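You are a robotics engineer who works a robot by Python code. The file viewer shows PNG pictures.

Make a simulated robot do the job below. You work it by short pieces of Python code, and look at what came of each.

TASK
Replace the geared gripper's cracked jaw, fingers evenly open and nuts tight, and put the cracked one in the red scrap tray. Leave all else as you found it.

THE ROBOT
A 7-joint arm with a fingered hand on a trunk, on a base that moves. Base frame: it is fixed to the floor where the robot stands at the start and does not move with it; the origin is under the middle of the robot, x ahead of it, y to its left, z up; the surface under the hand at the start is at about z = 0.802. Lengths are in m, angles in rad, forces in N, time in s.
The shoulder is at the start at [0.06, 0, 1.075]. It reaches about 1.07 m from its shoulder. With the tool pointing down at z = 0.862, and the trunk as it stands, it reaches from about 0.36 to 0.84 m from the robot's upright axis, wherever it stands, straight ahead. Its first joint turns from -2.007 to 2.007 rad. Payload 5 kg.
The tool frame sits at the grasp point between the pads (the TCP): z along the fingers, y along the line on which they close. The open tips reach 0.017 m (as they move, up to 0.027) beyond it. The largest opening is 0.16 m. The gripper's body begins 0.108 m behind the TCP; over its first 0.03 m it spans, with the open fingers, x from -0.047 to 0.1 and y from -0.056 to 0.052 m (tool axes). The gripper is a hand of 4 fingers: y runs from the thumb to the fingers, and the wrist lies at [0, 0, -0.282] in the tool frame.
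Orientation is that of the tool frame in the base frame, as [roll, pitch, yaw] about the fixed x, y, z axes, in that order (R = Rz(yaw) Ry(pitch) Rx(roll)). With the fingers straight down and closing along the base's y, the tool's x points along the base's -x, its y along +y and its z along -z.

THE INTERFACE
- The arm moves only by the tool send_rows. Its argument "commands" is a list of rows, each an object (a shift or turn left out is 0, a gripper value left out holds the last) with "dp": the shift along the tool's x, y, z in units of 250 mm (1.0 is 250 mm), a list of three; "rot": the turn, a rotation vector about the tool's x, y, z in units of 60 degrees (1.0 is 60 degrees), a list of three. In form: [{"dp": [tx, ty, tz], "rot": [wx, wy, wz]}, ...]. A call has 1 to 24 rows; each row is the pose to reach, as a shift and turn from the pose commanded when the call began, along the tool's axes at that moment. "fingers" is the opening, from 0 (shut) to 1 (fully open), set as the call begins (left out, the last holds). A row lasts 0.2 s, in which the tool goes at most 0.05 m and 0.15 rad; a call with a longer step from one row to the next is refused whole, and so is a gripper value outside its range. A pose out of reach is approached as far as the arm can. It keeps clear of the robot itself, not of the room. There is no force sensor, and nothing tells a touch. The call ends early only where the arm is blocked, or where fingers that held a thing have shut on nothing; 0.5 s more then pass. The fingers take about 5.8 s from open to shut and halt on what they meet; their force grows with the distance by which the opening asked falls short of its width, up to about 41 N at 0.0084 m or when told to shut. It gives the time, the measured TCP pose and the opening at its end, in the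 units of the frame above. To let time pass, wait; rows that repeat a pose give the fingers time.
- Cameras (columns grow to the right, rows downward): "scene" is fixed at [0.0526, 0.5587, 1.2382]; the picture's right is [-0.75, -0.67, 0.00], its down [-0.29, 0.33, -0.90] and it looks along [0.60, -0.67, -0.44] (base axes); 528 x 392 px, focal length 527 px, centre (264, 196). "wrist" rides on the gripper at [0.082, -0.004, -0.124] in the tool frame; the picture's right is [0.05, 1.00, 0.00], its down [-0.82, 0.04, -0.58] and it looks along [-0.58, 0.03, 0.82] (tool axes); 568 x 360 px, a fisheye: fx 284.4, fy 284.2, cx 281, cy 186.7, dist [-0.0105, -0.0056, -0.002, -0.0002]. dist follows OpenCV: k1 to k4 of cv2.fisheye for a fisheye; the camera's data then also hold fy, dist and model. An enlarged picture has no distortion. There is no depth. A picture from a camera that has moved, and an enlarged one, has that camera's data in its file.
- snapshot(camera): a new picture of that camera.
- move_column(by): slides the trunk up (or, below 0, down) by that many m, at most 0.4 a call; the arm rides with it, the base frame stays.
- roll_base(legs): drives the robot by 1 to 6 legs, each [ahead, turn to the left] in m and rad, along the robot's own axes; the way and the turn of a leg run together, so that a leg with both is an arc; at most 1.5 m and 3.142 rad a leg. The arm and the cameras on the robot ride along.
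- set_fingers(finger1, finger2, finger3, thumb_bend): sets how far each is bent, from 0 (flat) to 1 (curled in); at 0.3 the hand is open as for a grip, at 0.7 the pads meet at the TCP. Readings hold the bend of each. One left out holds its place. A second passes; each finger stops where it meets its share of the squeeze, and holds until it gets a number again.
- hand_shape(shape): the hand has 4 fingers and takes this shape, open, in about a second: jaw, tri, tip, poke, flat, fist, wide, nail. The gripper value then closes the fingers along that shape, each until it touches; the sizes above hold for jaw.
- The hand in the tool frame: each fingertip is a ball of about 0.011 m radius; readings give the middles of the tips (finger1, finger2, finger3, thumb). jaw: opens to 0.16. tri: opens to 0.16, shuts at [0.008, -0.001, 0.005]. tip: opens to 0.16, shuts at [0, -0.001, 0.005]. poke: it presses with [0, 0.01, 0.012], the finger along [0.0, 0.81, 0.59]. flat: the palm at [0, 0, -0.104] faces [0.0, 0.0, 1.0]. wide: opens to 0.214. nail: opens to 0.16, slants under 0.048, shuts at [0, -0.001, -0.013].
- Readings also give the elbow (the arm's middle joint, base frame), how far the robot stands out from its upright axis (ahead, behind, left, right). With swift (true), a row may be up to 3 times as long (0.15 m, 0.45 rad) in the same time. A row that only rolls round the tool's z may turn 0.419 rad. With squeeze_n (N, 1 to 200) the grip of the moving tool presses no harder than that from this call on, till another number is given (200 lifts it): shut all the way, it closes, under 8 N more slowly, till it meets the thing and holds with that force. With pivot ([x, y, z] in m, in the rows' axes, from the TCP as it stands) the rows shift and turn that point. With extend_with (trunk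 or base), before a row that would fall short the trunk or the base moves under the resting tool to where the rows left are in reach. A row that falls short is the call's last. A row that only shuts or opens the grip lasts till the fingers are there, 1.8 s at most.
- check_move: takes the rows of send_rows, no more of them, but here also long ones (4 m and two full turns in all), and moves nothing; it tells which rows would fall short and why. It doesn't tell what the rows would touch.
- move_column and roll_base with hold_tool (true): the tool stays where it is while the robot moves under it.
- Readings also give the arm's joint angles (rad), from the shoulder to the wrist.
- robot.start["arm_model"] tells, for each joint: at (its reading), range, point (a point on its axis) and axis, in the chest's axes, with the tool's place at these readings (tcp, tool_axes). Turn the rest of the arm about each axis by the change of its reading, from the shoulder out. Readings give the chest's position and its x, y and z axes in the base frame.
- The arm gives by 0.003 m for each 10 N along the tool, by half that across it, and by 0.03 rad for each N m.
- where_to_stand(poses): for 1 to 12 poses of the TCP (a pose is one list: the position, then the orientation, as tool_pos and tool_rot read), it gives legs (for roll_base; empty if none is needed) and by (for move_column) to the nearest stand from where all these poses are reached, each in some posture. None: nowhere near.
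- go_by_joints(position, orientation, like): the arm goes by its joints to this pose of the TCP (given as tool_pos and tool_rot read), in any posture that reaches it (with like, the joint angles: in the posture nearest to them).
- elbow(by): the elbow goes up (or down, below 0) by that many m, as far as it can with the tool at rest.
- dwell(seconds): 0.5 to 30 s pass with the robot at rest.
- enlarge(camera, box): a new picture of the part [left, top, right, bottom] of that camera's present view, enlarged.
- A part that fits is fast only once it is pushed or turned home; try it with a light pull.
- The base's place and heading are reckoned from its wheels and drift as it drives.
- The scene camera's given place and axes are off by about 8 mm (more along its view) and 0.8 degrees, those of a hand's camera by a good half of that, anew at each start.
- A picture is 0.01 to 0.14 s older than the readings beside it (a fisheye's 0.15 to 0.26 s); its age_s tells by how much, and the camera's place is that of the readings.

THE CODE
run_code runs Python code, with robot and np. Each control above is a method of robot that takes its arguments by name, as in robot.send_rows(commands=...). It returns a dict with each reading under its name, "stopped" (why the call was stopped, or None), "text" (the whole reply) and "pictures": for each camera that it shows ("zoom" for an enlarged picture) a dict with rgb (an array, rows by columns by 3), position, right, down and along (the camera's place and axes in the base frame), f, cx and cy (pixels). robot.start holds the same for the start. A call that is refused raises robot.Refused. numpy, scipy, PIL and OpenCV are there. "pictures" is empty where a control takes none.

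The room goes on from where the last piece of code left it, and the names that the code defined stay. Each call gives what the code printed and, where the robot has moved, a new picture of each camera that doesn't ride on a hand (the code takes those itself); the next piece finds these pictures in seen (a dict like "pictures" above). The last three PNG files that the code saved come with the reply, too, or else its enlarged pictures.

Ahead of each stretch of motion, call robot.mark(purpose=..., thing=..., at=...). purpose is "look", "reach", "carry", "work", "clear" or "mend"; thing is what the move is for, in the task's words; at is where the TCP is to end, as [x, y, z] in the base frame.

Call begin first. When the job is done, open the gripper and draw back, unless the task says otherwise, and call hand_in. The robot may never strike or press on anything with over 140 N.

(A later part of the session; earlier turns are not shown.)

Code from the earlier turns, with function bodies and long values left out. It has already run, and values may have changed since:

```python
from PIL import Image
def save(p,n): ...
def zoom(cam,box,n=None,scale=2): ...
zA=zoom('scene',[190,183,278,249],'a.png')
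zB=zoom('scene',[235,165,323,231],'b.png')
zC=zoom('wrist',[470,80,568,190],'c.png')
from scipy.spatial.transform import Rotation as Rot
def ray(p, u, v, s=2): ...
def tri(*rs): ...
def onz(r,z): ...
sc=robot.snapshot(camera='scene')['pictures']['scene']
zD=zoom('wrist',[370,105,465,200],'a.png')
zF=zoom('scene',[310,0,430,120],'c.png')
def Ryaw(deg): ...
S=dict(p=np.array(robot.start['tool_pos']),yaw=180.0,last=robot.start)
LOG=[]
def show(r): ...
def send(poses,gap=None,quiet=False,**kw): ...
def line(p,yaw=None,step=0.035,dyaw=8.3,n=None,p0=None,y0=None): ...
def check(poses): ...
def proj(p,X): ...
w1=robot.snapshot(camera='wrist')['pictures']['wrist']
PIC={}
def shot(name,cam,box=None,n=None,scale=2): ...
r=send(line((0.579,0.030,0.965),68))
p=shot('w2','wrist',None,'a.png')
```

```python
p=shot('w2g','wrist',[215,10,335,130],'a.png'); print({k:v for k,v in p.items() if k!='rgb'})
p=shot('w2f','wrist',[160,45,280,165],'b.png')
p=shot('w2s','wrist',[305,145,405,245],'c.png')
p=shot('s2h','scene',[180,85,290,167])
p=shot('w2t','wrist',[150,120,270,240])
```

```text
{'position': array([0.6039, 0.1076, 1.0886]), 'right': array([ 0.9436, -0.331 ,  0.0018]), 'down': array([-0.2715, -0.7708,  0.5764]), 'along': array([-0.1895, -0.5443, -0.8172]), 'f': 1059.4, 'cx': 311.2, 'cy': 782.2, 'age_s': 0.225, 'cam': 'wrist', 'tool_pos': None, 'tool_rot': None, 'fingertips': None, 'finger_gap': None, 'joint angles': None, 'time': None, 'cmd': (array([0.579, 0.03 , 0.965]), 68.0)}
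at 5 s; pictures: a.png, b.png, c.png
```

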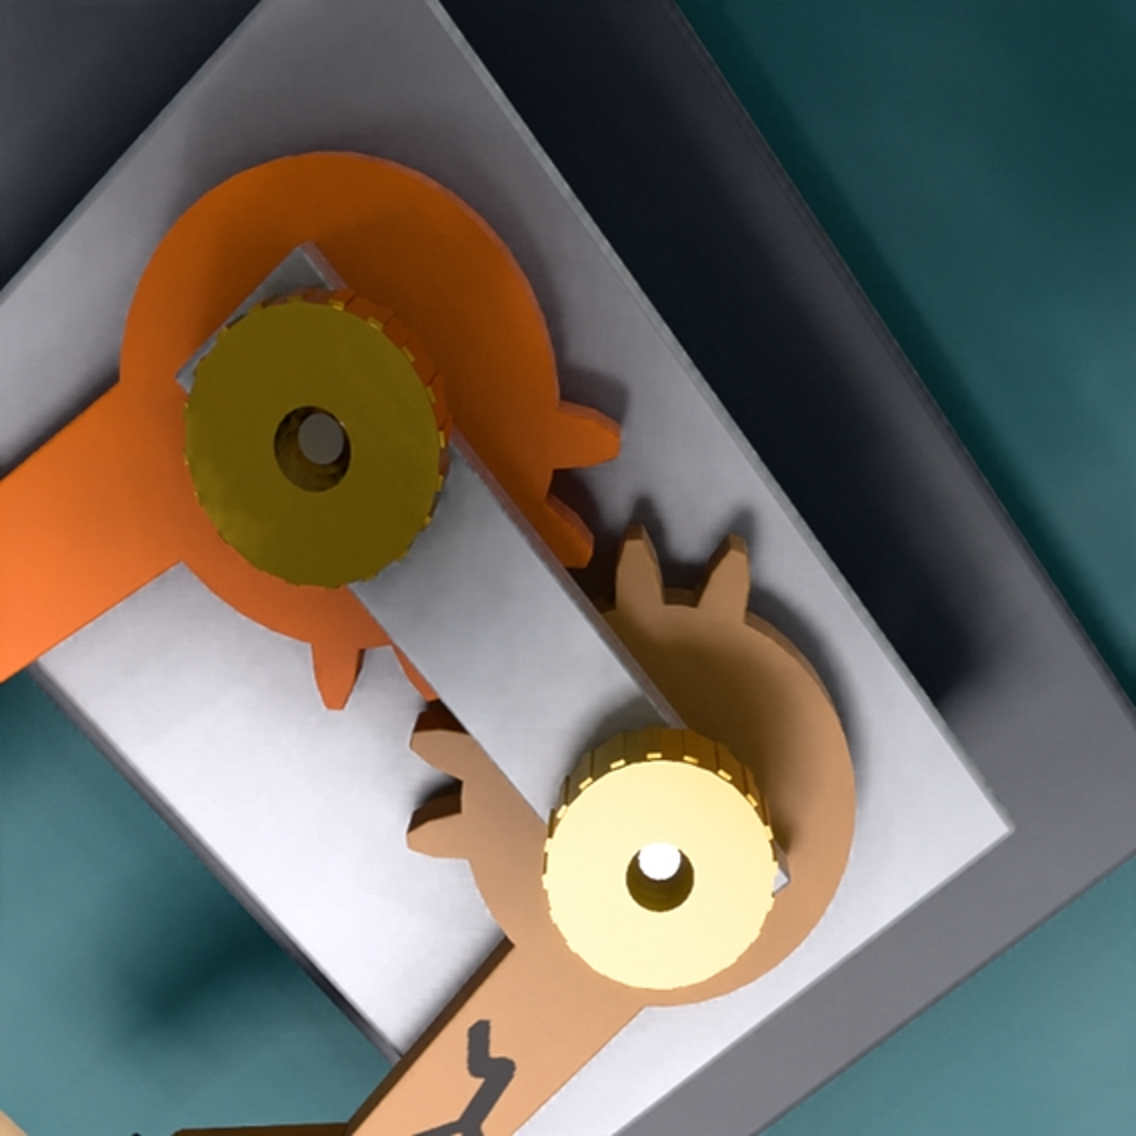

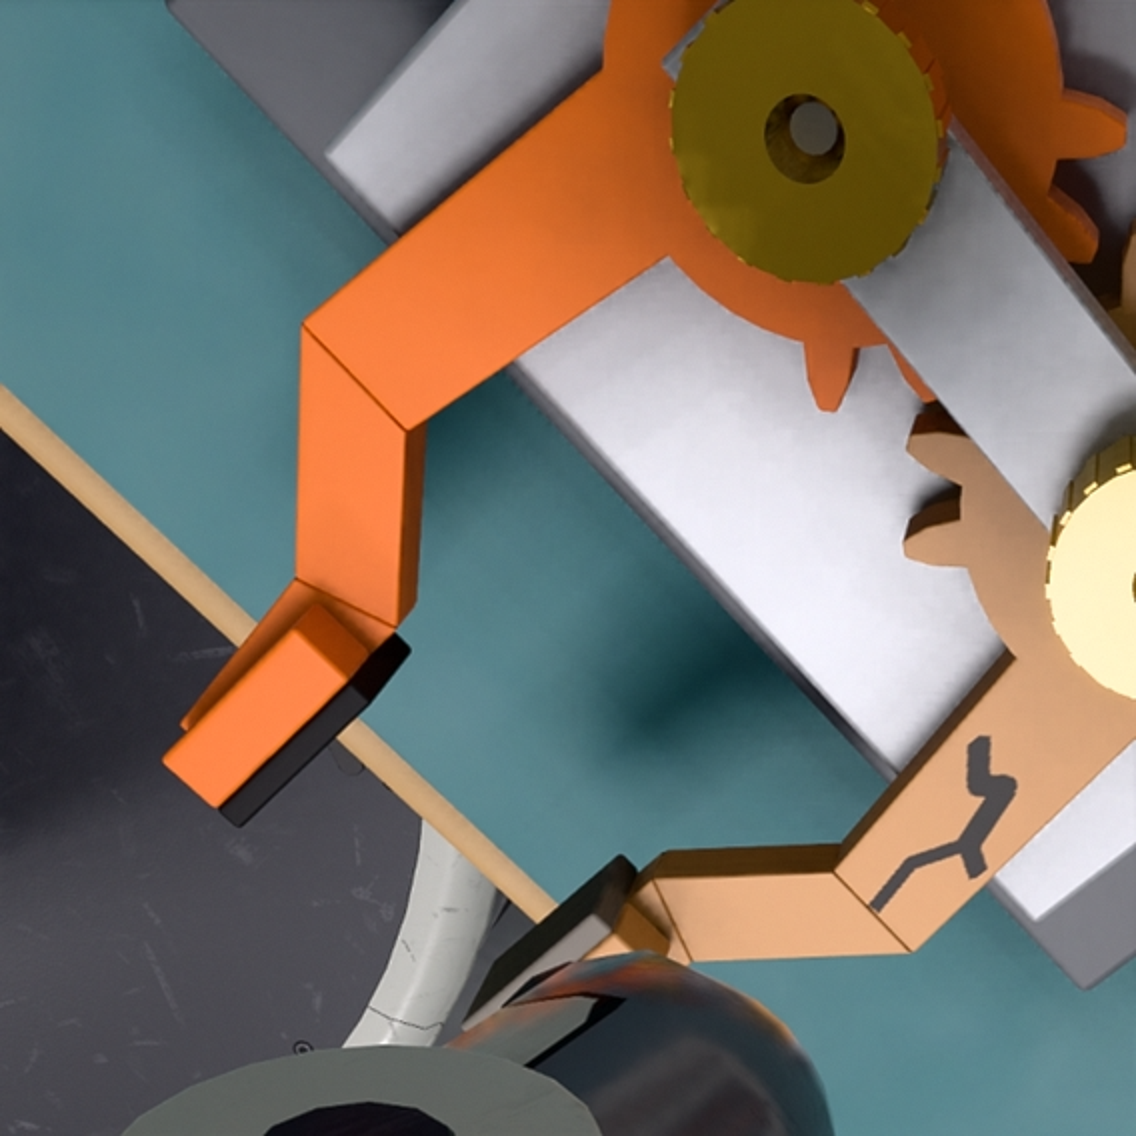

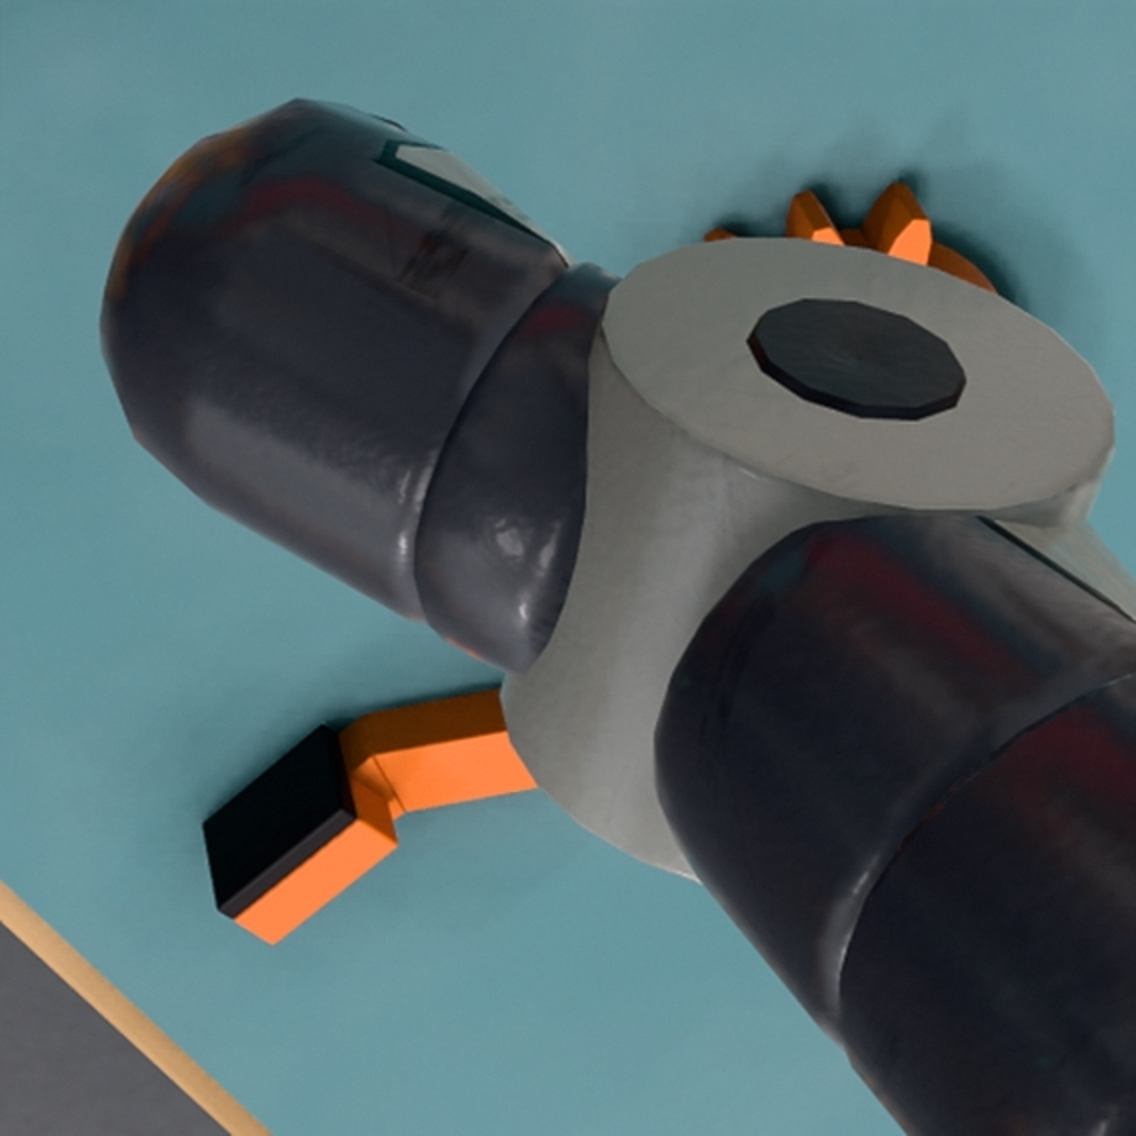

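```python
from scipy.optimize import least_squares
import cv2
def camR(p): 
    M=np.c_[p['right'],p['down'],p['along']]; U,_,Vt=np.linalg.svd(M); return U@Vt
# nominal camera in tool
est=[]
for nm,rd in (('zC',robot.start),('w2g',LOG[1][2]),('w1s',LOG[0][2])):
    Rt=Rot.from_euler('xyz',rd['tool_rot']).as_matrix(); p=PIC[nm]
    t=Rt.T@(p['position']-np.array(rd['tool_pos'])); Rc=Rt.T@camR(p); est.append((t,Rc)); print(t,Rot.from_matrix(Rc).as_rotvec())
TC=(est[0][0]+est[1][0])/2; RC=Rot.from_matrix([est[0][1],est[1][1]]).mean().as_matrix()
def toolof(p):
    Rt=camR(p)@RC.T; return p['position']-Rt@TC,Rt
OBS={
'nutL':dict(zA=(369,312),zC=(781,771),w2g=(312,448)),
'nutR':dict(zA=(518,156),zC=(543,825),w2g=(660,877)),
'cEo':dict(zA=(926,292),zC=(443,623),w2f=(913,951)),
'cEi':dict(zA=(899,333),zC=(507,610),w2f=(834,871)),
'oEo':dict(zA=(696,590),zC=(890,508),w2f=(303,324)),
'oEi':dict(zA=(733,543),zC=(821,525),w2f=(406,431)),
'oRi':dict(zA=(523,483),w2f=(668,256),zC=(724,659)),
'oRo':dict(zA=(428,526),w2f=(602,71)),
'cRi':dict(zA=(667,313),w2f=(1016,657),zC=(487,718)),
'cRo':dict(w2g=(645,1007),zA=(662,260),zC=(412,757)),
'pFL':dict(zA=(594,668),w2f=(327,155)),
'pFR':dict(w2f=(1036,921),zC=(349,658)),
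'pBR':dict(w2g=(1013,829),zA=(422,228)),
'sH':dict(zB=(319,280),w1s=(823,612)),
'sEo':dict(zB=(651,253),w1s=(412,778),zD=(266,664)),
'sEi':dict(zB=(643,286),w1s=(408,691),zD=(358,625)),
'sRi':dict(zB=(447,289),w1s=(657,631),zD=(454,778)),
'sRo':dict(w1s=(706,731),zD=(364,854),zB=(421,248)),
'sTf':dict(w1s=(72,711),zD=(332,375),w2s=(273,944),zB=(901,269)),
'sTn':dict(w1s=(246,696),zD=(380,512),w2s=(396,845),zB=(766,262)),
}
CAL=dict(wrist=np.zeros(6),scene=np.zeros(6))
def corr(p,c=None,extra=None):
    c=CAL[p['cam']] if c is None else c
    R=camR(p); o=p['position']+R@c[:3]; R=R@Rot.from_rotvec(c[3:]).as_matrix()
    if extra is not None:
        tp,_=toolof(p); dR=Rot.from_rotvec(extra[3:]).as_matrix(); o=tp+extra[:3]+dR@(o-tp); R=dR@R
    q=dict(p); q['position']=o;q['right'],q['down'],q['along']=R.T; return q
def key(p): return tuple(np.round(p['position'],4))
PLANES=[['cEo','cEi','oEo','oEi','oRi','oRo','cRi','cRo'],['pFL','pFR','pBR'],['sH','sEo','sEi','sRi','sRo'],['sTf','sTn'],['nutL','nutR']]
EXTRA=[]
def BA(verbose=True,sp=0.0003,sr=0.0015):
    names=list(OBS); ks=sorted({key(PIC[k]) for n in names for k in OBS[n] if PIC[k]['cam']=='wrist'})
    X0=np.array([tri(*[ray(corr(PIC[k]),*uv) for k,uv in OBS[n].items()])[0] for n in names])
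    def un(x): return x[:6],x[6:12],x[12:12+6*len(ks)].reshape(-1,6),x[12+6*len(ks):].reshape(-1,3)
    used={k for n in names for k in OBS[n]}
    def f(x,det=False):
        cw,cs,E,X=un(x); res=[];D={}
        cp={k:(corr(PIC[k],cw,E[ks.index(key(PIC[k]))]) if PIC[k]['cam']=='wrist' else corr(PIC[k],cs)) for k in used}
        P=dict(zip(names,X))
        for n in names:
            for k,uv in OBS[n].items():
                e=(proj(cp[k],P[n])[0]+0.5)*2-0.5-np.array(uv); res+=list(e/1.5); D[n,k]=e
        for pl in PLANES:
            z=np.array([P[n][2] for n in pl]); res+=list((z-z.mean())/0.0002)
        res.append((P['sH'][2]-0.810)/0.002)
        for g in EXTRA: res+=list(g(cw,cs,P))
        res+=list(cw[:3]/0.003)+list(cw[3:]/0.006)+list(cs[:3]/0.008)+list(cs[3:]/0.012)+list((E[:,:3]/sp).ravel())+list((E[:,3:]/sr).ravel())
        return D if det else np.array(res)
    x0=np.r_[CAL['wrist'],CAL['scene'],np.zeros(6*len(ks)),X0.ravel()]
    s=least_squares(f,x0,x_scale=0.001,loss='soft_l1',f_scale=2)
    cw,cs,E,X=un(s.x); CAL['wrist']=cw.copy();CAL['scene']=cs.copy()
    sd=np.sqrt(np.diag(np.linalg.inv(s.jac.T@s.jac))); sw,ss,sE,sX=un(sd)
    P=dict(zip(names,X))
    if verbose:
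        print('cost',s.cost,'\nwrist',cw,sw,'\nscene',cs,ss,'\n',E)
        for n,x,sx in zip(names,X,sX): print(n,x,sx*1000)
        print({k:np.round(v,1).tolist() for k,v in f(s.x,True).items() if np.abs(v).max()>3})
    return P
P=BA()
def circ(q,c,r):
    d=c-q['position'];L=np.linalg.norm(d);d/=L;a=np.cross(d,[0.3,0.5,0.1]);a/=np.linalg.norm(a);b=np.cross(d,a)
    t=np.linspace(0,2*np.pi,60)[:,None]; return c+r/np.sqrt(1-(r/L)**2)*(np.cos(t)*a+np.sin(t)*b)
def overlay(p,curves,n,scale=2,col=(0,255,0)):
    q=corr(p); im=cv2.resize(np.ascontiguousarray(p['rgb']).astype('uint8'),None,fx=scale,fy=scale,interpolation=cv2.INTER_CUBIC)
    for c in curves:
        uv=(proj(q,c)+0.5)*scale-0.5
        if len(uv)==1: cv2.drawMarker(im,tuple(int(round(a)) for a in uv[0]),col,cv2.MARKER_CROSS,12,1)
        else: cv2.polylines(im,[np.round(uv*16).astype(np.int32)],False,col,1,cv2.LINE_AA,4)
    Image.fromarray(im).save(n)
tp,Rt=toolof(PIC['w2s']); ft=np.array(LOG[1][2]['fingertips'])
for nm,fn in (('w2s','a.png'),('w2t','b.png'),('s2h','c.png')):
    q=corr(PIC[nm]); overlay(PIC[nm],[circ(q,tp+Rt@t,rr) for t,rr in zip(ft,(0.011,0.011,0.011,0.013))],fn)
```

```text
[ 0.0831 -0.0047 -0.1241] [-0.4901 -0.4645  1.4677]
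[ 0.0813 -0.0046 -0.1242] [-0.4914 -0.4671  1.4681]
[ 0.0808 -0.005  -0.1246] [-0.4881 -0.4649  1.4673]
cost 45.330321461514885 
wrist [ 0.0003  0.0002  0.0028 -0.0007 -0.002  -0.0007] [0.0013 0.0013 0.0022 0.0026 0.003  0.0035] 
scene [-0.0095  0.001  -0.0344 -0.0013  0.0071  0.0067] [0.0038 0.0026 0.0062 0.0021 0.0035 0.0031] 
 [[ 0.0001 -0.0001 -0.0001 -0.001   0.0006 -0.0031]
 [-0.0001  0.0002 -0.0002  0.0012  0.0003 -0.0008]
 [ 0.     -0.0002  0.0004 -0.0025  0.0001  0.0127]]
nutL [0.5677 0.0885 0.8758] [1.2055 1.4044 1.739 ]
nutR [0.5852 0.0426 0.8759] [1.0213 1.1519 1.733 ]
cEo [0.5427 0.0058 0.8548] [1.0999 1.0781 1.7344]
cEi [0.5379 0.0178 0.8549] [1.1399 1.1329 1.7348]
oEo [0.5112 0.0874 0.8548] [1.4059 1.5055 1.7447]
oEi [0.5158 0.0754 0.8548] [1.3586 1.4379 1.7428]
oRi [0.5476 0.0816 0.8547] [1.2542 1.4081 1.7431]
oRo [0.5487 0.0977 0.8548] [1.2923 1.4871 1.7457]
cRi [0.5657 0.0343 0.8549] [1.068  1.1498 1.7371]
cRo [0.5772 0.0229 0.8549] [0.9995 1.0793 1.7362]
pFL [0.518  0.0994 0.846 ] [1.4101 1.5552 1.7554]
pFR [0.5554 0.0006 0.8456] [1.0442 1.0464 1.7638]
pBR [0.6218 0.026  0.8461] [0.8805 1.0349 1.7593]
sH [ 0.6611 -0.1121  0.8105] [0.5649 0.5203 1.7515]
sEo [ 0.6269 -0.1571  0.8104] [0.5889 0.507  1.764 ]
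sEi [ 0.62   -0.1463  0.8104] [0.6156 0.5206 1.7632]
sRi [ 0.6439 -0.1243  0.8103] [0.5611 0.4867 1.7655]
sRo [ 0.6574 -0.1332  0.8104] [0.5284 0.4532 1.7662]
sTf [ 0.5812 -0.1652  0.8185] [0.7582 0.6292 1.7547]
sTn [ 0.5996 -0.1531  0.8186] [0.6776 0.5702 1.7539]
{('pFR', 'zC'): [3.8, 2.1]}
at 5 s; pictures: a.png, b.png, c.png
```

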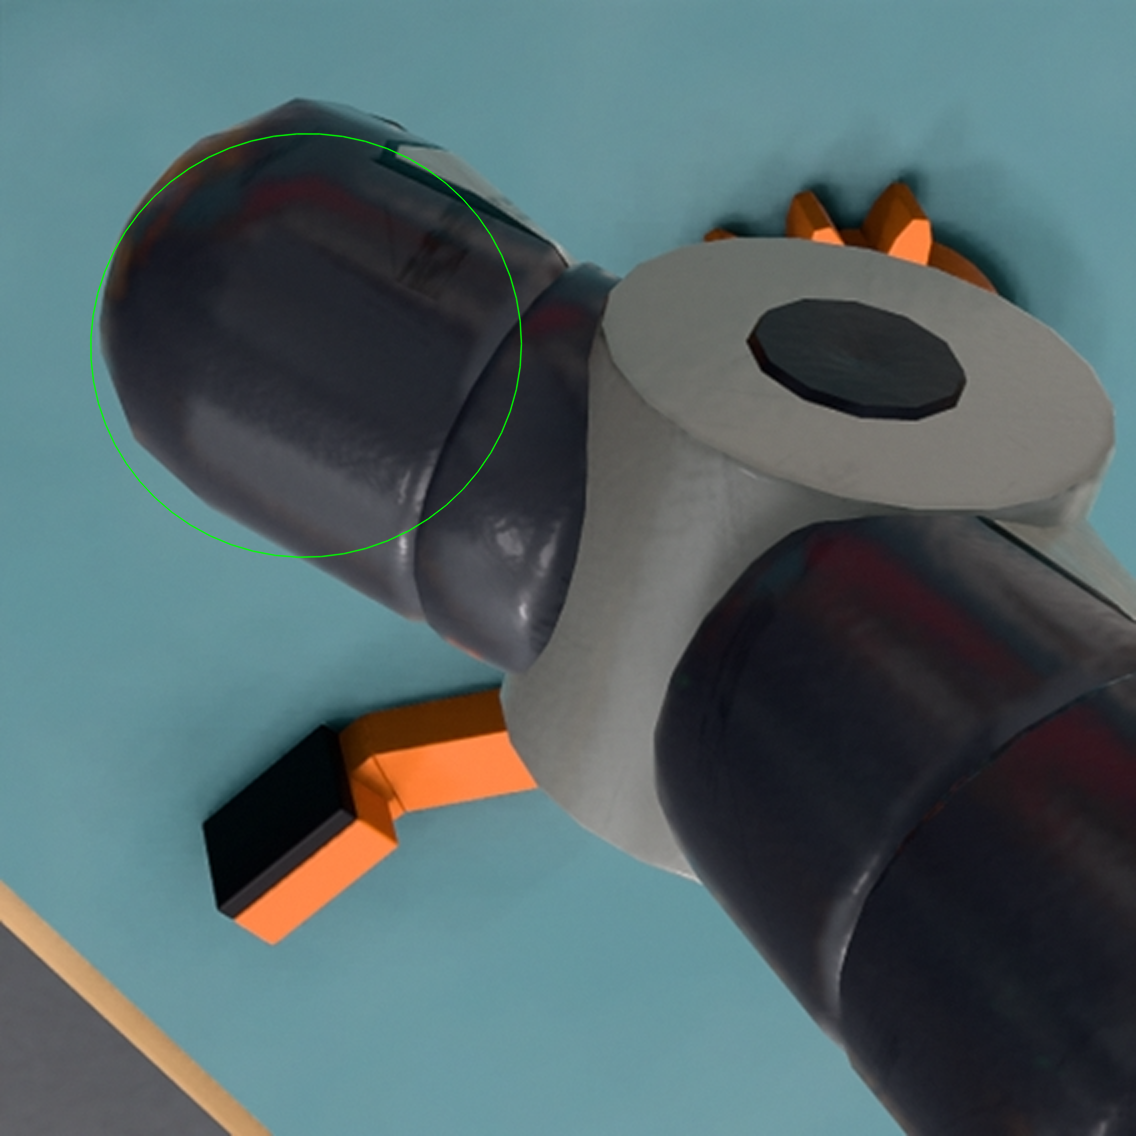

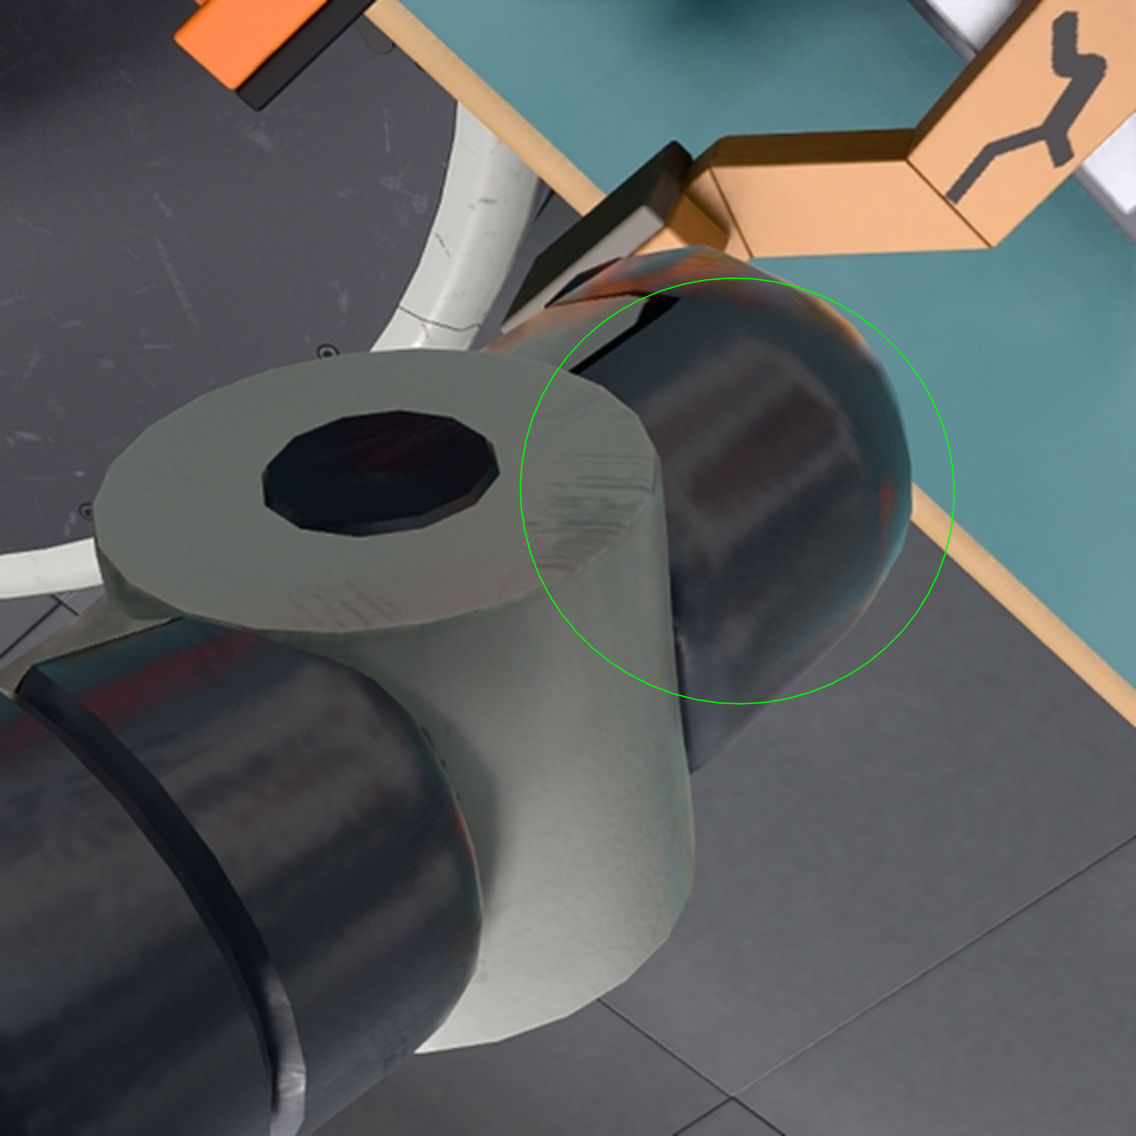

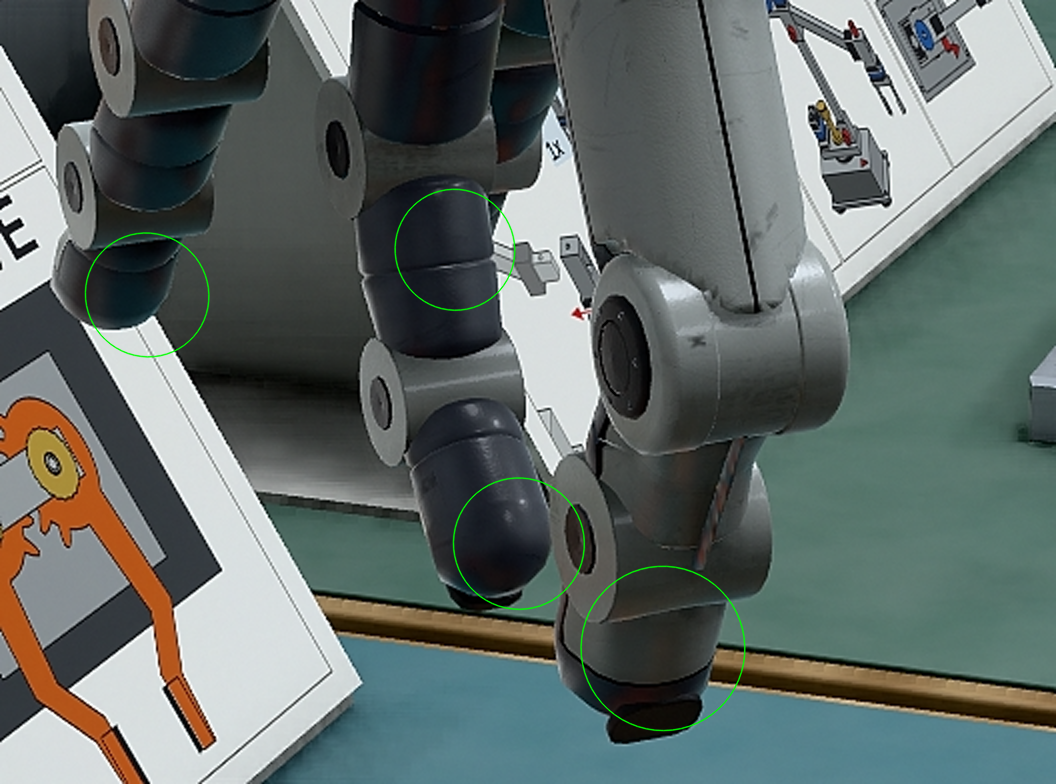

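```python
for nm in('zC','w1s','w2g'):
    tp,Rt=toolof(PIC[nm]); print(nm,tp,np.degrees(Rot.from_matrix(Rt).as_euler('xyz')))
print(w1['position'],PIC['w1']['position'],PIC['w2']['position'],PIC['w2g']['position'])
# fingertip centres seen by scene camera
FT=[('s2h','w2g',(-0.0003,0.0283,0.0059),(490,535)),('s2h','w2g',(0.0004,-0.0305,0.0041),(636,645)),('s2h','w2g',(0.0296,0.1251,-0.0146),(112,270)),
    ('zF','zC',(0.0304,0.0893,0.0068),(472,682)),('zF','zC',(0.0003,0.0896,0.0075),(378,660)),('zF','zC',(-0.0309,0.0895,0.0068),(285,640)),('zF','zC',(0.0003,-0.0921,0.0042),(709,530)),
    ('s1h','w1s',(0,0.0285,0.0058),(402,566)),('s1h','w1s',(0.0003,-0.0305,0.0041),(750,596))]
def gft(cw,cs,P,det=False):
    res=[]
    for s,w,t,uv in FT:
        tp,Rt=toolof(PIC[w]); e=(proj(corr(PIC[s],cs),tp+Rt@np.array(t))[0]+0.5)*2-0.5-np.array(uv); res+=list(e/5)
    return res
EXTRA[:]=[gft]
P=BA(sp=0.0007,sr=0.003)
print(np.array(gft(CAL['wrist'],CAL['scene'],P)).reshape(-1,2)*5)
print(np.linalg.norm(P['nutL']-P['nutR']),np.linalg.norm(P['sEo']-P['sRi']),np.linalg.norm(P['cEo']-P['cRi']),np.linalg.norm(P['oEo']-P['oRi']))
```

```text
zC [ 0.5483 -0.3072  0.9885] [-179.9245   -0.0707  179.9955]
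w1s [ 0.5687 -0.1013  0.9757] [-179.8857    0.2211  114.8551]
w2g [0.5773 0.0298 0.9644] [179.9245  -0.044   67.7512]
[ 0.5299 -0.0281  1.0996] [ 0.5299 -0.0281  1.0996] [0.6039 0.1076 1.0886] [0.6039 0.1076 1.0886]
cost 59.06542788316051 
wrist [ 0.0017  0.0023  0.0117  0.0007  0.0013 -0.0073] [0.0011 0.001  0.0012 0.0031 0.0032 0.0032] 
scene [-0.0011 -0.0009 -0.0065 -0.0015  0.0006  0.0018] [0.0028 0.0018 0.0033 0.0021 0.003  0.0024] 
 [[ 0.0001  0.0001 -0.0001 -0.0006  0.0019 -0.0016]
 [-0.001   0.0002 -0.0007  0.0016  0.0024 -0.003 ]
 [ 0.0004 -0.0012  0.0006 -0.005   0.0003  0.0147]]
nutL [0.5679 0.0808 0.8752] [0.8676 0.8893 0.598 ]
nutR [0.5854 0.0362 0.8752] [0.7483 0.8023 0.5832]
cEo [0.5443 0.     0.8548] [0.7638 0.7405 0.5952]
cEi [0.5395 0.0117 0.8549] [0.7863 0.7534 0.5974]
oEo [0.513  0.0793 0.8549] [0.9695 0.8874 0.6219]
oEi [0.5175 0.0676 0.8548] [0.9359 0.8615 0.6168]
oRi [0.5484 0.0739 0.8547] [0.8903 0.8753 0.6152]
oRo [0.5493 0.0897 0.8548] [0.9238 0.912  0.6217]
cRi [0.5665 0.028  0.8549] [0.7687 0.7841 0.6001]
cRo [0.5778 0.017  0.8549] [0.7325 0.7687 0.5979]
pFL [0.5194 0.091  0.8462] [0.9865 0.9179 0.6474]
pFR [ 0.5568 -0.005   0.8458] [0.7441 0.7575 0.6694]
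pBR [0.6212 0.0204 0.8463] [0.7069 0.8256 0.6475]
sH [ 0.6607 -0.1142  0.8116] [0.6425 0.6477 0.7233]
sEo [ 0.6277 -0.1581  0.8115] [0.6034 0.5981 0.7143]
sEi [ 0.6209 -0.1477  0.8115] [0.5956 0.5964 0.71  ]
sRi [ 0.644  -0.1261  0.8114] [0.5997 0.6078 0.7152]
sRo [ 0.6572 -0.1347  0.8115] [0.6176 0.6113 0.7206]
sTf [ 0.5833 -0.1663  0.8194] [0.6086 0.6072 0.6795]
sTn [ 0.6011 -0.1544  0.8195] [0.5922 0.5959 0.6771]
{('cEo', 'zA'): [3.1, 0.3], ('pFR', 'zC'): [3.7, 2.0]}
[[  4.0655   0.6921]
 [  2.9492  -0.441 ]
 [  4.2011   8.0914]
 [  2.9964   1.4641]
 [  1.2507   5.6085]
 [ -0.0248   2.4759]
 [  2.1328   0.6666]
 [  0.4606  -7.2824]
 [-46.1455 -18.5944]]
0.047898742567649734 0.035932991765614146 0.035691320760278866 0.035860980952510155
at 5 s; pictures: none, as the robot has not moved
```

```python
r=robot.dwell(seconds=0.5); show(r); r2b=r
p=shot('w2gb','wrist',[215,10,335,130],'a.png'); print({k:v for k,v in p.items() if k!='rgb'})
tp,Rt=toolof(p); print(tp,np.degrees(Rot.from_matrix(Rt).as_euler('xyz')))
p=shot('w2fb','wrist',[160,45,280,165])
p=shot('w2sb','wrist',[305,145,405,245])
p=shot('s2hb','scene',[180,85,290,167])
def track(a,b,pts,win=41):
    ga=cv2.cvtColor(np.ascontiguousarray(PIC[a]['rgb']),cv2.COLOR_RGB2GRAY);gb=cv2.cvtColor(np.ascontiguousarray(PIC[b]['rgb']),cv2.COLOR_RGB2GRAY)
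    p0=((np.array(pts,np.float32)+0.5)/2-0.5).reshape(-1,1,2)
    p1,st,_=cv2.calcOpticalFlowPyrLK(ga,gb,p0,None,winSize=(win,win),maxLevel=3)
    return (p1.reshape(-1,2)+0.5)*2-0.5
for a,pts in (('w2g',[(312,448),(660,877),(1013,829)]),('w2f',[(303,324),(913,951)]),('w2s',[(273,944),(860,360)]),('s2h',[(490,535),(636,700),(112,270)])):
    print(a,track(a,a+'b',pts)-np.array(pts))
```

```text
{'time': 5.3, 'stopped': None, 'tool_pos': [0.5781, 0.0307, 0.9641], 'tool_rot': [3.14, -0.003, 1.185], 'finger_gap': 0.0357, 'fingertips': [[0.0296, 0.1251, -0.0146], [-0.0003, 0.0283, 0.0059], [-0.03, 0.1243, -0.015], [0.0004, -0.0305, 0.0041]], 'bend': [0.01, 0.61, 0.01, 0.61], 'joint angles': [-0.227, 0.346, -0.204, 1.805, -0.236, 1.171, 0.054]}
{'position': array([0.6033, 0.1069, 1.0896]), 'right': array([ 0.9447, -0.3278,  0.0016]), 'down': array([-0.2695, -0.7739,  0.5732]), 'along': array([-0.1866, -0.5419, -0.8195]), 'f': 1059.4, 'cx': 311.2, 'cy': 782.2, 'age_s': 0.233, 'cam': 'wrist', 'tool_pos': None, 'tool_rot': None, 'fingertips': None, 'finger_gap': None, 'joint angles': None, 'time': None, 'cmd': (array([0.579, 0.03 , 0.965]), 68.0)}
[0.5771 0.0294 0.9651] [179.9439  -0.2688  67.9486]
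w2g [[10.5013 38.2643]
 [12.3453 25.4609]
 [ 7.2309 19.8506]]
w2f [[17.6139 44.0995]
 [18.2161 27.4242]]
w2s [[33.2024 19.209 ]
 [-0.2303  0.1008]]
s2h [[ 3.8713 -1.2787]
 [ 5.3025 -1.5507]
 [ 3.4372 -1.6934]]
at 5 s; pictures: scene, a.png
```

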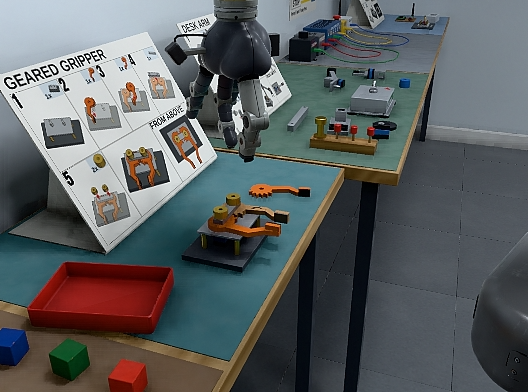

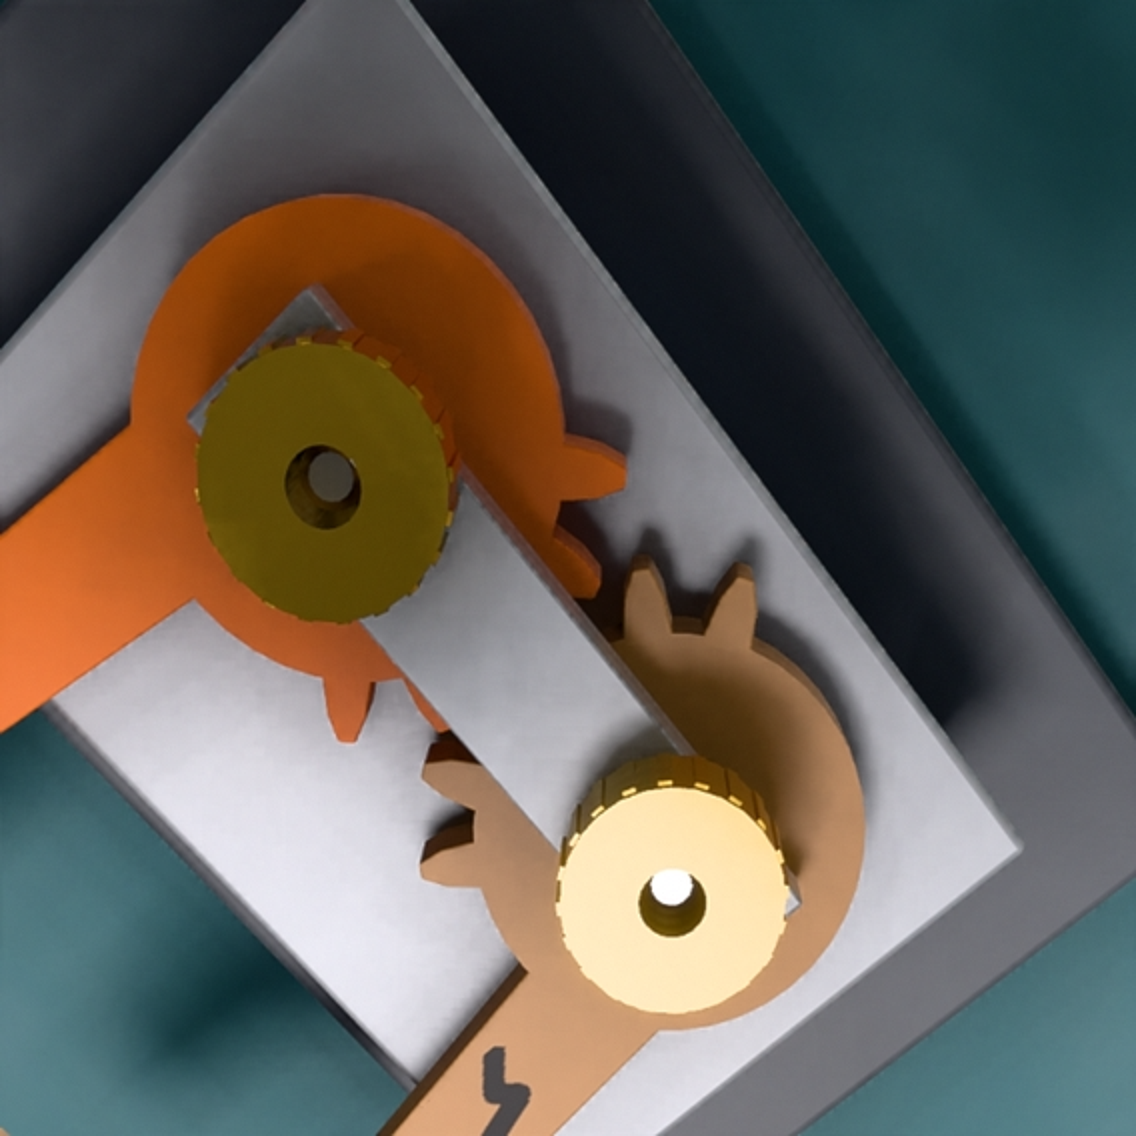

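```python
for n in OBS:
    for k in list(OBS[n]):
        if k in('w2g','w2f'):
            OBS[n][k+'b']=tuple(track(k,k+'b',[OBS[n][k]],25 if n[:3]!='nut' else 61)[0]); del OBS[n][k]
OBS['sTf']['w2sb']=(273+33.2,944+19.2); del OBS['sTf']['w2s']
OBS['sTn']['w2sb']=tuple(track('w2s','w2sb',[(396,845)],25)[0]); del OBS['sTn']['w2s']
LOOSE={key(PIC['w1s'])}
def settool(names,pos,eul):
    Rt=Rot.from_euler('xyz',eul).as_matrix()
    for n in names:
        p=PIC[n]; p['position']=np.array(pos)+Rt@TC; p['right'],p['down'],p['along']=(Rt@RC).T
TC=np.array([0.082,-0.0043,-0.1243])
settool(['zC','zD'],(0.549,-0.3071,0.9887),(np.pi+0.001,-0.0003,np.pi))
settool(['w2gb','w2fb','w2sb'],(0.5778,0.0302,0.9645),(np.pi-0.001,-0.002,np.radians(67.88)))
import inspect
def BA(verbose=True,sp=0.0004,sr=0.0015):
    names=list(OBS); ks=sorted({key(PIC[k]) for n in names for k in OBS[n] if PIC[k]['cam']=='wrist'})
    W=np.array([12. if k in LOOSE else 1. for k in ks])[:,None]
    X0=np.array([tri(*[ray(corr(PIC[k]),*uv) for k,uv in OBS[n].items()])[0] for n in names])
    def un(x): return x[:6],x[6:12],x[12:12+6*len(ks)].reshape(-1,6),x[12+6*len(ks):].reshape(-1,3)
    used={k for n in names for k in OBS[n]}
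    def f(x,det=False):
        cw,cs,E,X=un(x); res=[];D={}
        cp={k:(corr(PIC[k],cw,E[ks.index(key(PIC[k]))]) if PIC[k]['cam']=='wrist' else corr(PIC[k],cs)) for k in used}
        P=dict(zip(names,X))
        for n in names:
            for k,uv in OBS[n].items():
                e=(proj(cp[k],P[n])[0]+0.5)*2-0.5-np.array(uv); res+=list(e/1.5); D[n,k]=e
        for pl in PLANES:
            z=np.array([P[n][2] for n in pl]); res+=list((z-z.mean())/0.0002)
        res.append((P['sH'][2]-0.810)/0.002)
        for g in EXTRA: res+=list(g(cw,cs,P))
        res+=list(cw[:3]/np.array([.003,.003,.005]))+list(cw[3:]/0.006)+list(cs[:3]/np.array([.006,.006,.012]))+list(cs[3:]/0.012)+list((E[:,:3]/sp/W).ravel())+list((E[:,3:]/sr/W).ravel())
        return D if det else np.array(res)
    x0=np.r_[CAL['wrist'],CAL['scene'],np.zeros(6*len(ks)),X0.ravel()]
    s=least_squares(f,x0,x_scale=0.001,loss='soft_l1',f_scale=2)
    cw,cs,E,X=un(s.x); CAL['wrist']=cw.copy();CAL['scene']=cs.copy()
    sd=np.sqrt(np.diag(np.linalg.inv(s.jac.T@s.jac))); sw,ss,sE,sX=un(sd)
    P=dict(zip(names,X))
    if verbose:
        print('cost',s.cost,'\nwrist',cw,sw,'\nscene',cs,ss)
        for k,e in zip(ks,E): print(k,e)
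        for n,x,sx in zip(names,X,sX): print(n,x,sx*1000)
        print({k:np.round(v,1).tolist() for k,v in f(s.x,True).items() if np.abs(v).max()>3})
    return P
FT=[('s2hb','w2gb',(-0.0003,0.0283,0.0059),(494,534)),('s2hb','w2gb',(0.0004,-0.0305,0.0041),(641,643)),('s2hb','w2gb',(0.0296,0.1251,-0.0146),(115,268)),
    ('zF','zC',(0.0304,0.0893,0.0068),(472,682)),('zF','zC',(0.0003,0.0896,0.0075),(378,660)),('zF','zC',(-0.0309,0.0895,0.0068),(285,640)),('zF','zC',(0.0003,-0.0921,0.0042),(709,530))]
P=BA()
print(np.array(gft(CAL['wrist'],CAL['scene'],P)).reshape(-1,2)*5)
print(np.linalg.norm(P['nutL']-P['nutR']),np.linalg.norm(P['sEo']-P['sRi']),np.linalg.norm(P['cEo']-P['cRi']),np.linalg.norm(P['oEo']-P['oRi']))
tp,Rt=toolof(PIC['w2sb']); ft=np.array(LOG[1][2]['fingertips'])
PIC['w2tb']=dict(PIC['w2t']); settool(['w2tb'],(0.5778,0.0302,0.9645),(np.pi-0.001,-0.002,np.radians(67.88)))
for nm,fn in (('w2sb','a.png'),('w2tb','b.png'),('s2hb','c.png')):
    q=corr(PIC[nm]); overlay(PIC[nm],[circ(q,tp+Rt@t,rr) for t,rr in zip(ft,(0.0105,0.0105,0.0105,0.0125))],fn,scale=1)
```

```text
cost 22.597400735356686 
wrist [ 0.0014  0.0009  0.0113  0.0017 -0.0014 -0.0045] [0.001  0.0008 0.0011 0.0025 0.0023 0.0024] 
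scene [-0.0017 -0.0017 -0.0091 -0.0033  0.0005  0.0017] [0.0025 0.0017 0.0032 0.0019 0.0027 0.0023]
(np.float64(0.467), np.float64(-0.3113), np.float64(1.113)) [-0.      0.     -0.0001 -0.0005  0.0007 -0.0001]
(np.float64(0.5299), np.float64(-0.0281), np.float64(1.0996)) [ 0.0004 -0.001  -0.001   0.0052 -0.0013 -0.0024]
(np.float64(0.6045), np.float64(0.1076), np.float64(1.089)) [-0.     -0.      0.0001 -0.0006  0.      0.0003]
nutL [0.5686 0.0814 0.8743] [0.8161 0.8011 0.5822]
nutR [0.5861 0.0368 0.8743] [0.6862 0.693  0.5677]
cEo [0.5448 0.0004 0.8539] [0.7122 0.6276 0.5825]
cEi [0.54   0.0121 0.8539] [0.7379 0.6459 0.5853]
oEo [0.5134 0.0798 0.8539] [0.9325 0.8052 0.6099]
oEi [0.518  0.068  0.8539] [0.8976 0.7755 0.6045]
oRi [0.5491 0.0745 0.8538] [0.8423 0.7884 0.6024]
oRo [0.5499 0.0902 0.8538] [0.8746 0.8286 0.6091]
cRi [0.5671 0.0284 0.854 ] [0.7098 0.676  0.5873]
cRo [0.5786 0.0174 0.8539] [0.6679 0.6554 0.5866]
pFL [0.5198 0.0916 0.8454] [0.9436 0.837  0.6349]
pFR [ 0.5572 -0.0047  0.8449] [0.684  0.644  0.6613]
pBR [0.6216 0.0211 0.8454] [0.6086 0.7004 0.6337]
sH [ 0.6616 -0.1142  0.8102] [0.5023 0.4961 0.7001]
sEo [ 0.6282 -0.1581  0.8102] [0.4383 0.4162 0.6937]
sEi [ 0.6215 -0.1476  0.8102] [0.4357 0.4159 0.6889]
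sRi [ 0.6447 -0.1261  0.81  ] [0.4361 0.4252 0.6945]
sRo [ 0.658  -0.1347  0.8101] [0.4461 0.4245 0.6999]
sTf [ 0.5838 -0.1662  0.8181] [0.4627 0.4496 0.655 ]
sTn [ 0.6016 -0.1543  0.8182] [0.4372 0.4246 0.6523]
{('cEo', 'zA'): [3.0, 0.1], ('pFR', 'zC'): [4.1, 1.9]}
[[ 0.4317 -1.8776]
 [-1.3313 -2.1991]
 [ 1.6076  6.9141]
 [ 1.4236 -1.4641]
 [-0.0112  2.5437]
 [-0.9896 -0.7134]
 [ 0.2943 -2.298 ]]
0.04790644818272513 0.036010134118938705 0.03581531309742011 0.03607224019134313
at 5 s; pictures: a.png, b.png, c.png
```

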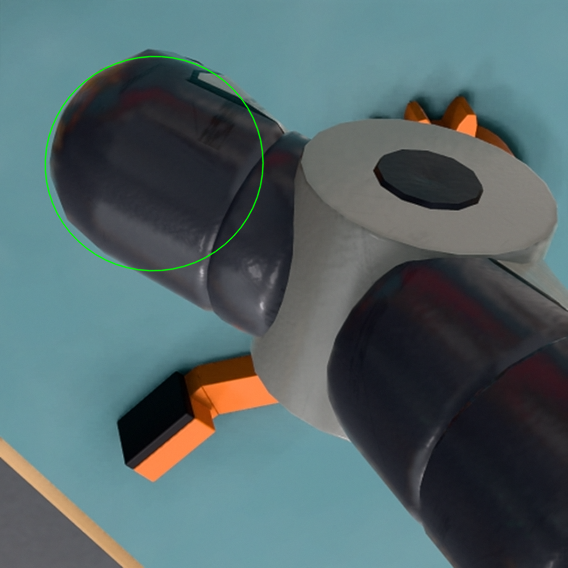

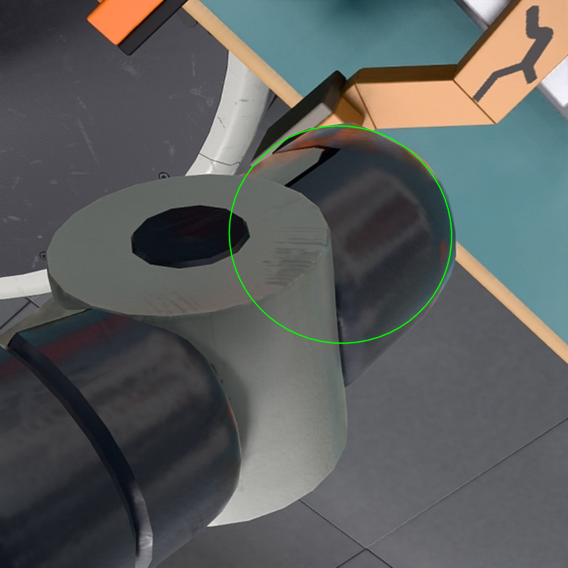

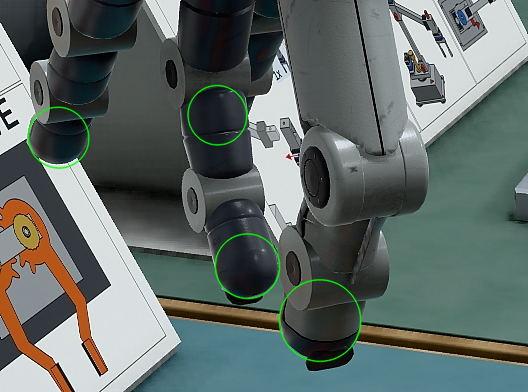

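```python
def smooth(wps,vmax=0.03,wmax=7.5,hold=1,nmin=3,blend=0.012):
    """eased path through waypoints [(pos,yaw)], corners rounded"""
    pts=[np.r_[S['p'],S['yaw']]]+[np.r_[np.array(p,float),y] for p,y in wps]
    D=[pts[0]]
    for i in range(1,len(pts)):
        a,b=pts[i-1],pts[i]
        if i<len(pts)-1:
            c=pts[i+1]; l1=np.linalg.norm((b-a)[:3]); l2=np.linalg.norm((c-b)[:3])
            s=b+(a-b)*min(0.45,blend/max(l1,1e-9)); e=b+(c-b)*min(0.45,blend/max(l2,1e-9))
            for t in np.linspace(0,1,12): D.append((1-t)**2*s+2*t*(1-t)*b+t*t*e)
        else: D.append(b)
    D=np.array(D); d=np.diff(D,axis=0)
    cost=np.r_[0,np.cumsum(np.maximum(np.linalg.norm(d[:,:3],axis=1)/vmax,np.abs(d[:,3])/wmax))]
    T=cost[-1]; n=max(nmin,int(np.ceil(T+1.6)))
    w=np.ones(n); w[0]=0.6; w[-1]=0.2
    if n>2: w[-2]=0.6
    s=np.cumsum(w)/w.sum()*T
    out=[np.array([np.interp(x,cost,D[:,j]) for j in range(4)]) for x in s]
    out+= [out[-1]]*hold
    return [(o[:3],o[3]) for o in out]
def wcam(p,pos=None,yaw=None):
    """wrist picture with the camera placed by the commanded tool pose"""
    q=dict(p); Rt=Ryaw(p['cmd'][1] if yaw is None else yaw); pos=p['cmd'][0] if pos is None else pos
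    q['position']=np.array(pos)+Rt@TC; q['right'],q['down'],q['along']=(Rt@RC).T; return q
def boxat(cam,X,half):
    if cam=='wrist':
        q=dict(PIC['w2']); q['cmd']=(S['p'],S['yaw']); q=corr(wcam(q)); W,H=568,360; hy=half
    else:
        q=dict(sc); q['cam']='scene'; q=corr(q); W,H=528,392; hy=half*0.7424
    u,v=proj(q,X)[0]; u=np.clip(u,half,W-half); v=np.clip(v,hy,H-hy); return [u-half,v-hy,u+half,v+hy]
def ortho(p,c,half=0.025,n=None,res=20000,curves=(),grid=0.005):
    q=corr(wcam(p)) if p['cam']=='wrist' else corr(p); N=int(2*half*res)
    j,i=np.meshgrid(np.arange(N),np.arange(N)); X=np.c_[(c[0]+(j-N/2)/res).ravel(),(c[1]-(i-N/2)/res).ravel(),np.full(N*N,c[2])]
    uv=proj(q,X).astype(np.float32); im=cv2.remap(np.ascontiguousarray(p['rgb']).astype('uint8'),uv[:,0].reshape(N,N),uv[:,1].reshape(N,N),cv2.INTER_CUBIC)
    raw=im.copy()
    if n:
        k=int(half/grid)
        for a in range(-k,k+1):
            for b in range(-k,k+1): cv2.circle(im,(int(N/2+a*grid*res),int(N/2+b*grid*res)),1,(255,0,255),-1)
        cv2.drawMarker(im,(N//2,N//2),(255,0,0),cv2.MARKER_CROSS,20,1)
        for cu in curves:
            cu=np.atleast_2d(cu); pp=np.c_[N/2+(cu[:,0]-c[0])*res,N/2-(cu[:,1]-c[1])*res]
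            cv2.polylines(im,[np.round(pp*16).astype(np.int32)],False,(0,255,0),1,cv2.LINE_AA,4)
        Image.fromarray(im).save(n)
    return raw
def hc(c,r):
    t=np.linspace(0,2*np.pi,73); return np.c_[c[0]+r*np.cos(t),c[1]+r*np.sin(t),np.full(73,c[2])]
S['p']=S['p']+np.array([-0.0007,0,-0.0002])   # bias of my command book-keeping
NR=P['nutR'].copy(); NL=P['nutL'].copy(); BARYAW=np.degrees(np.arctan2(*(NL-NR)[[1,0]])); print(BARYAW)
r=send(smooth([((NR[0],NR[1],0.898),BARYAW-45)],vmax=0.025,hold=2),gap=0.032)
p=shot('w3','wrist',boxat('wrist',NR,50),'a.png')
ortho(p,NR,0.02,'b.png',curves=[hc(NR,0.011),hc(NR,0.003)])
p=shot('s3','scene',boxat('scene',NR+[0,0,0.01],44),'c.png')
shot('w3L','wrist',boxat('wrist',NL,48));
```

```text
111.40774364534316
{'time': 6.8, 'stopped': None, 'tool_pos': [0.5875, 0.0376, 0.8983], 'tool_rot': [-3.139, -0.002, 1.164], 'finger_gap': 0.0327, 'fingertips': [[0.03, 0.124, -0.0147], [0.0005, 0.026, 0.006], [-0.0302, 0.1241, -0.0147], [-0.0003, -0.0299, 0.0042]], 'bend': [0.02, 0.62, 0.02, 0.62], 'joint angles': [-0.222, 0.457, -0.19, 1.831, -0.157, 1.011, 0.115]}
 cmd [0.5861 0.0368 0.898 ] 66.40774364534316  err mm [1.3797 0.8312 0.3   ]
at 7 s; pictures: scene, a.png, b.png, c.png
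```

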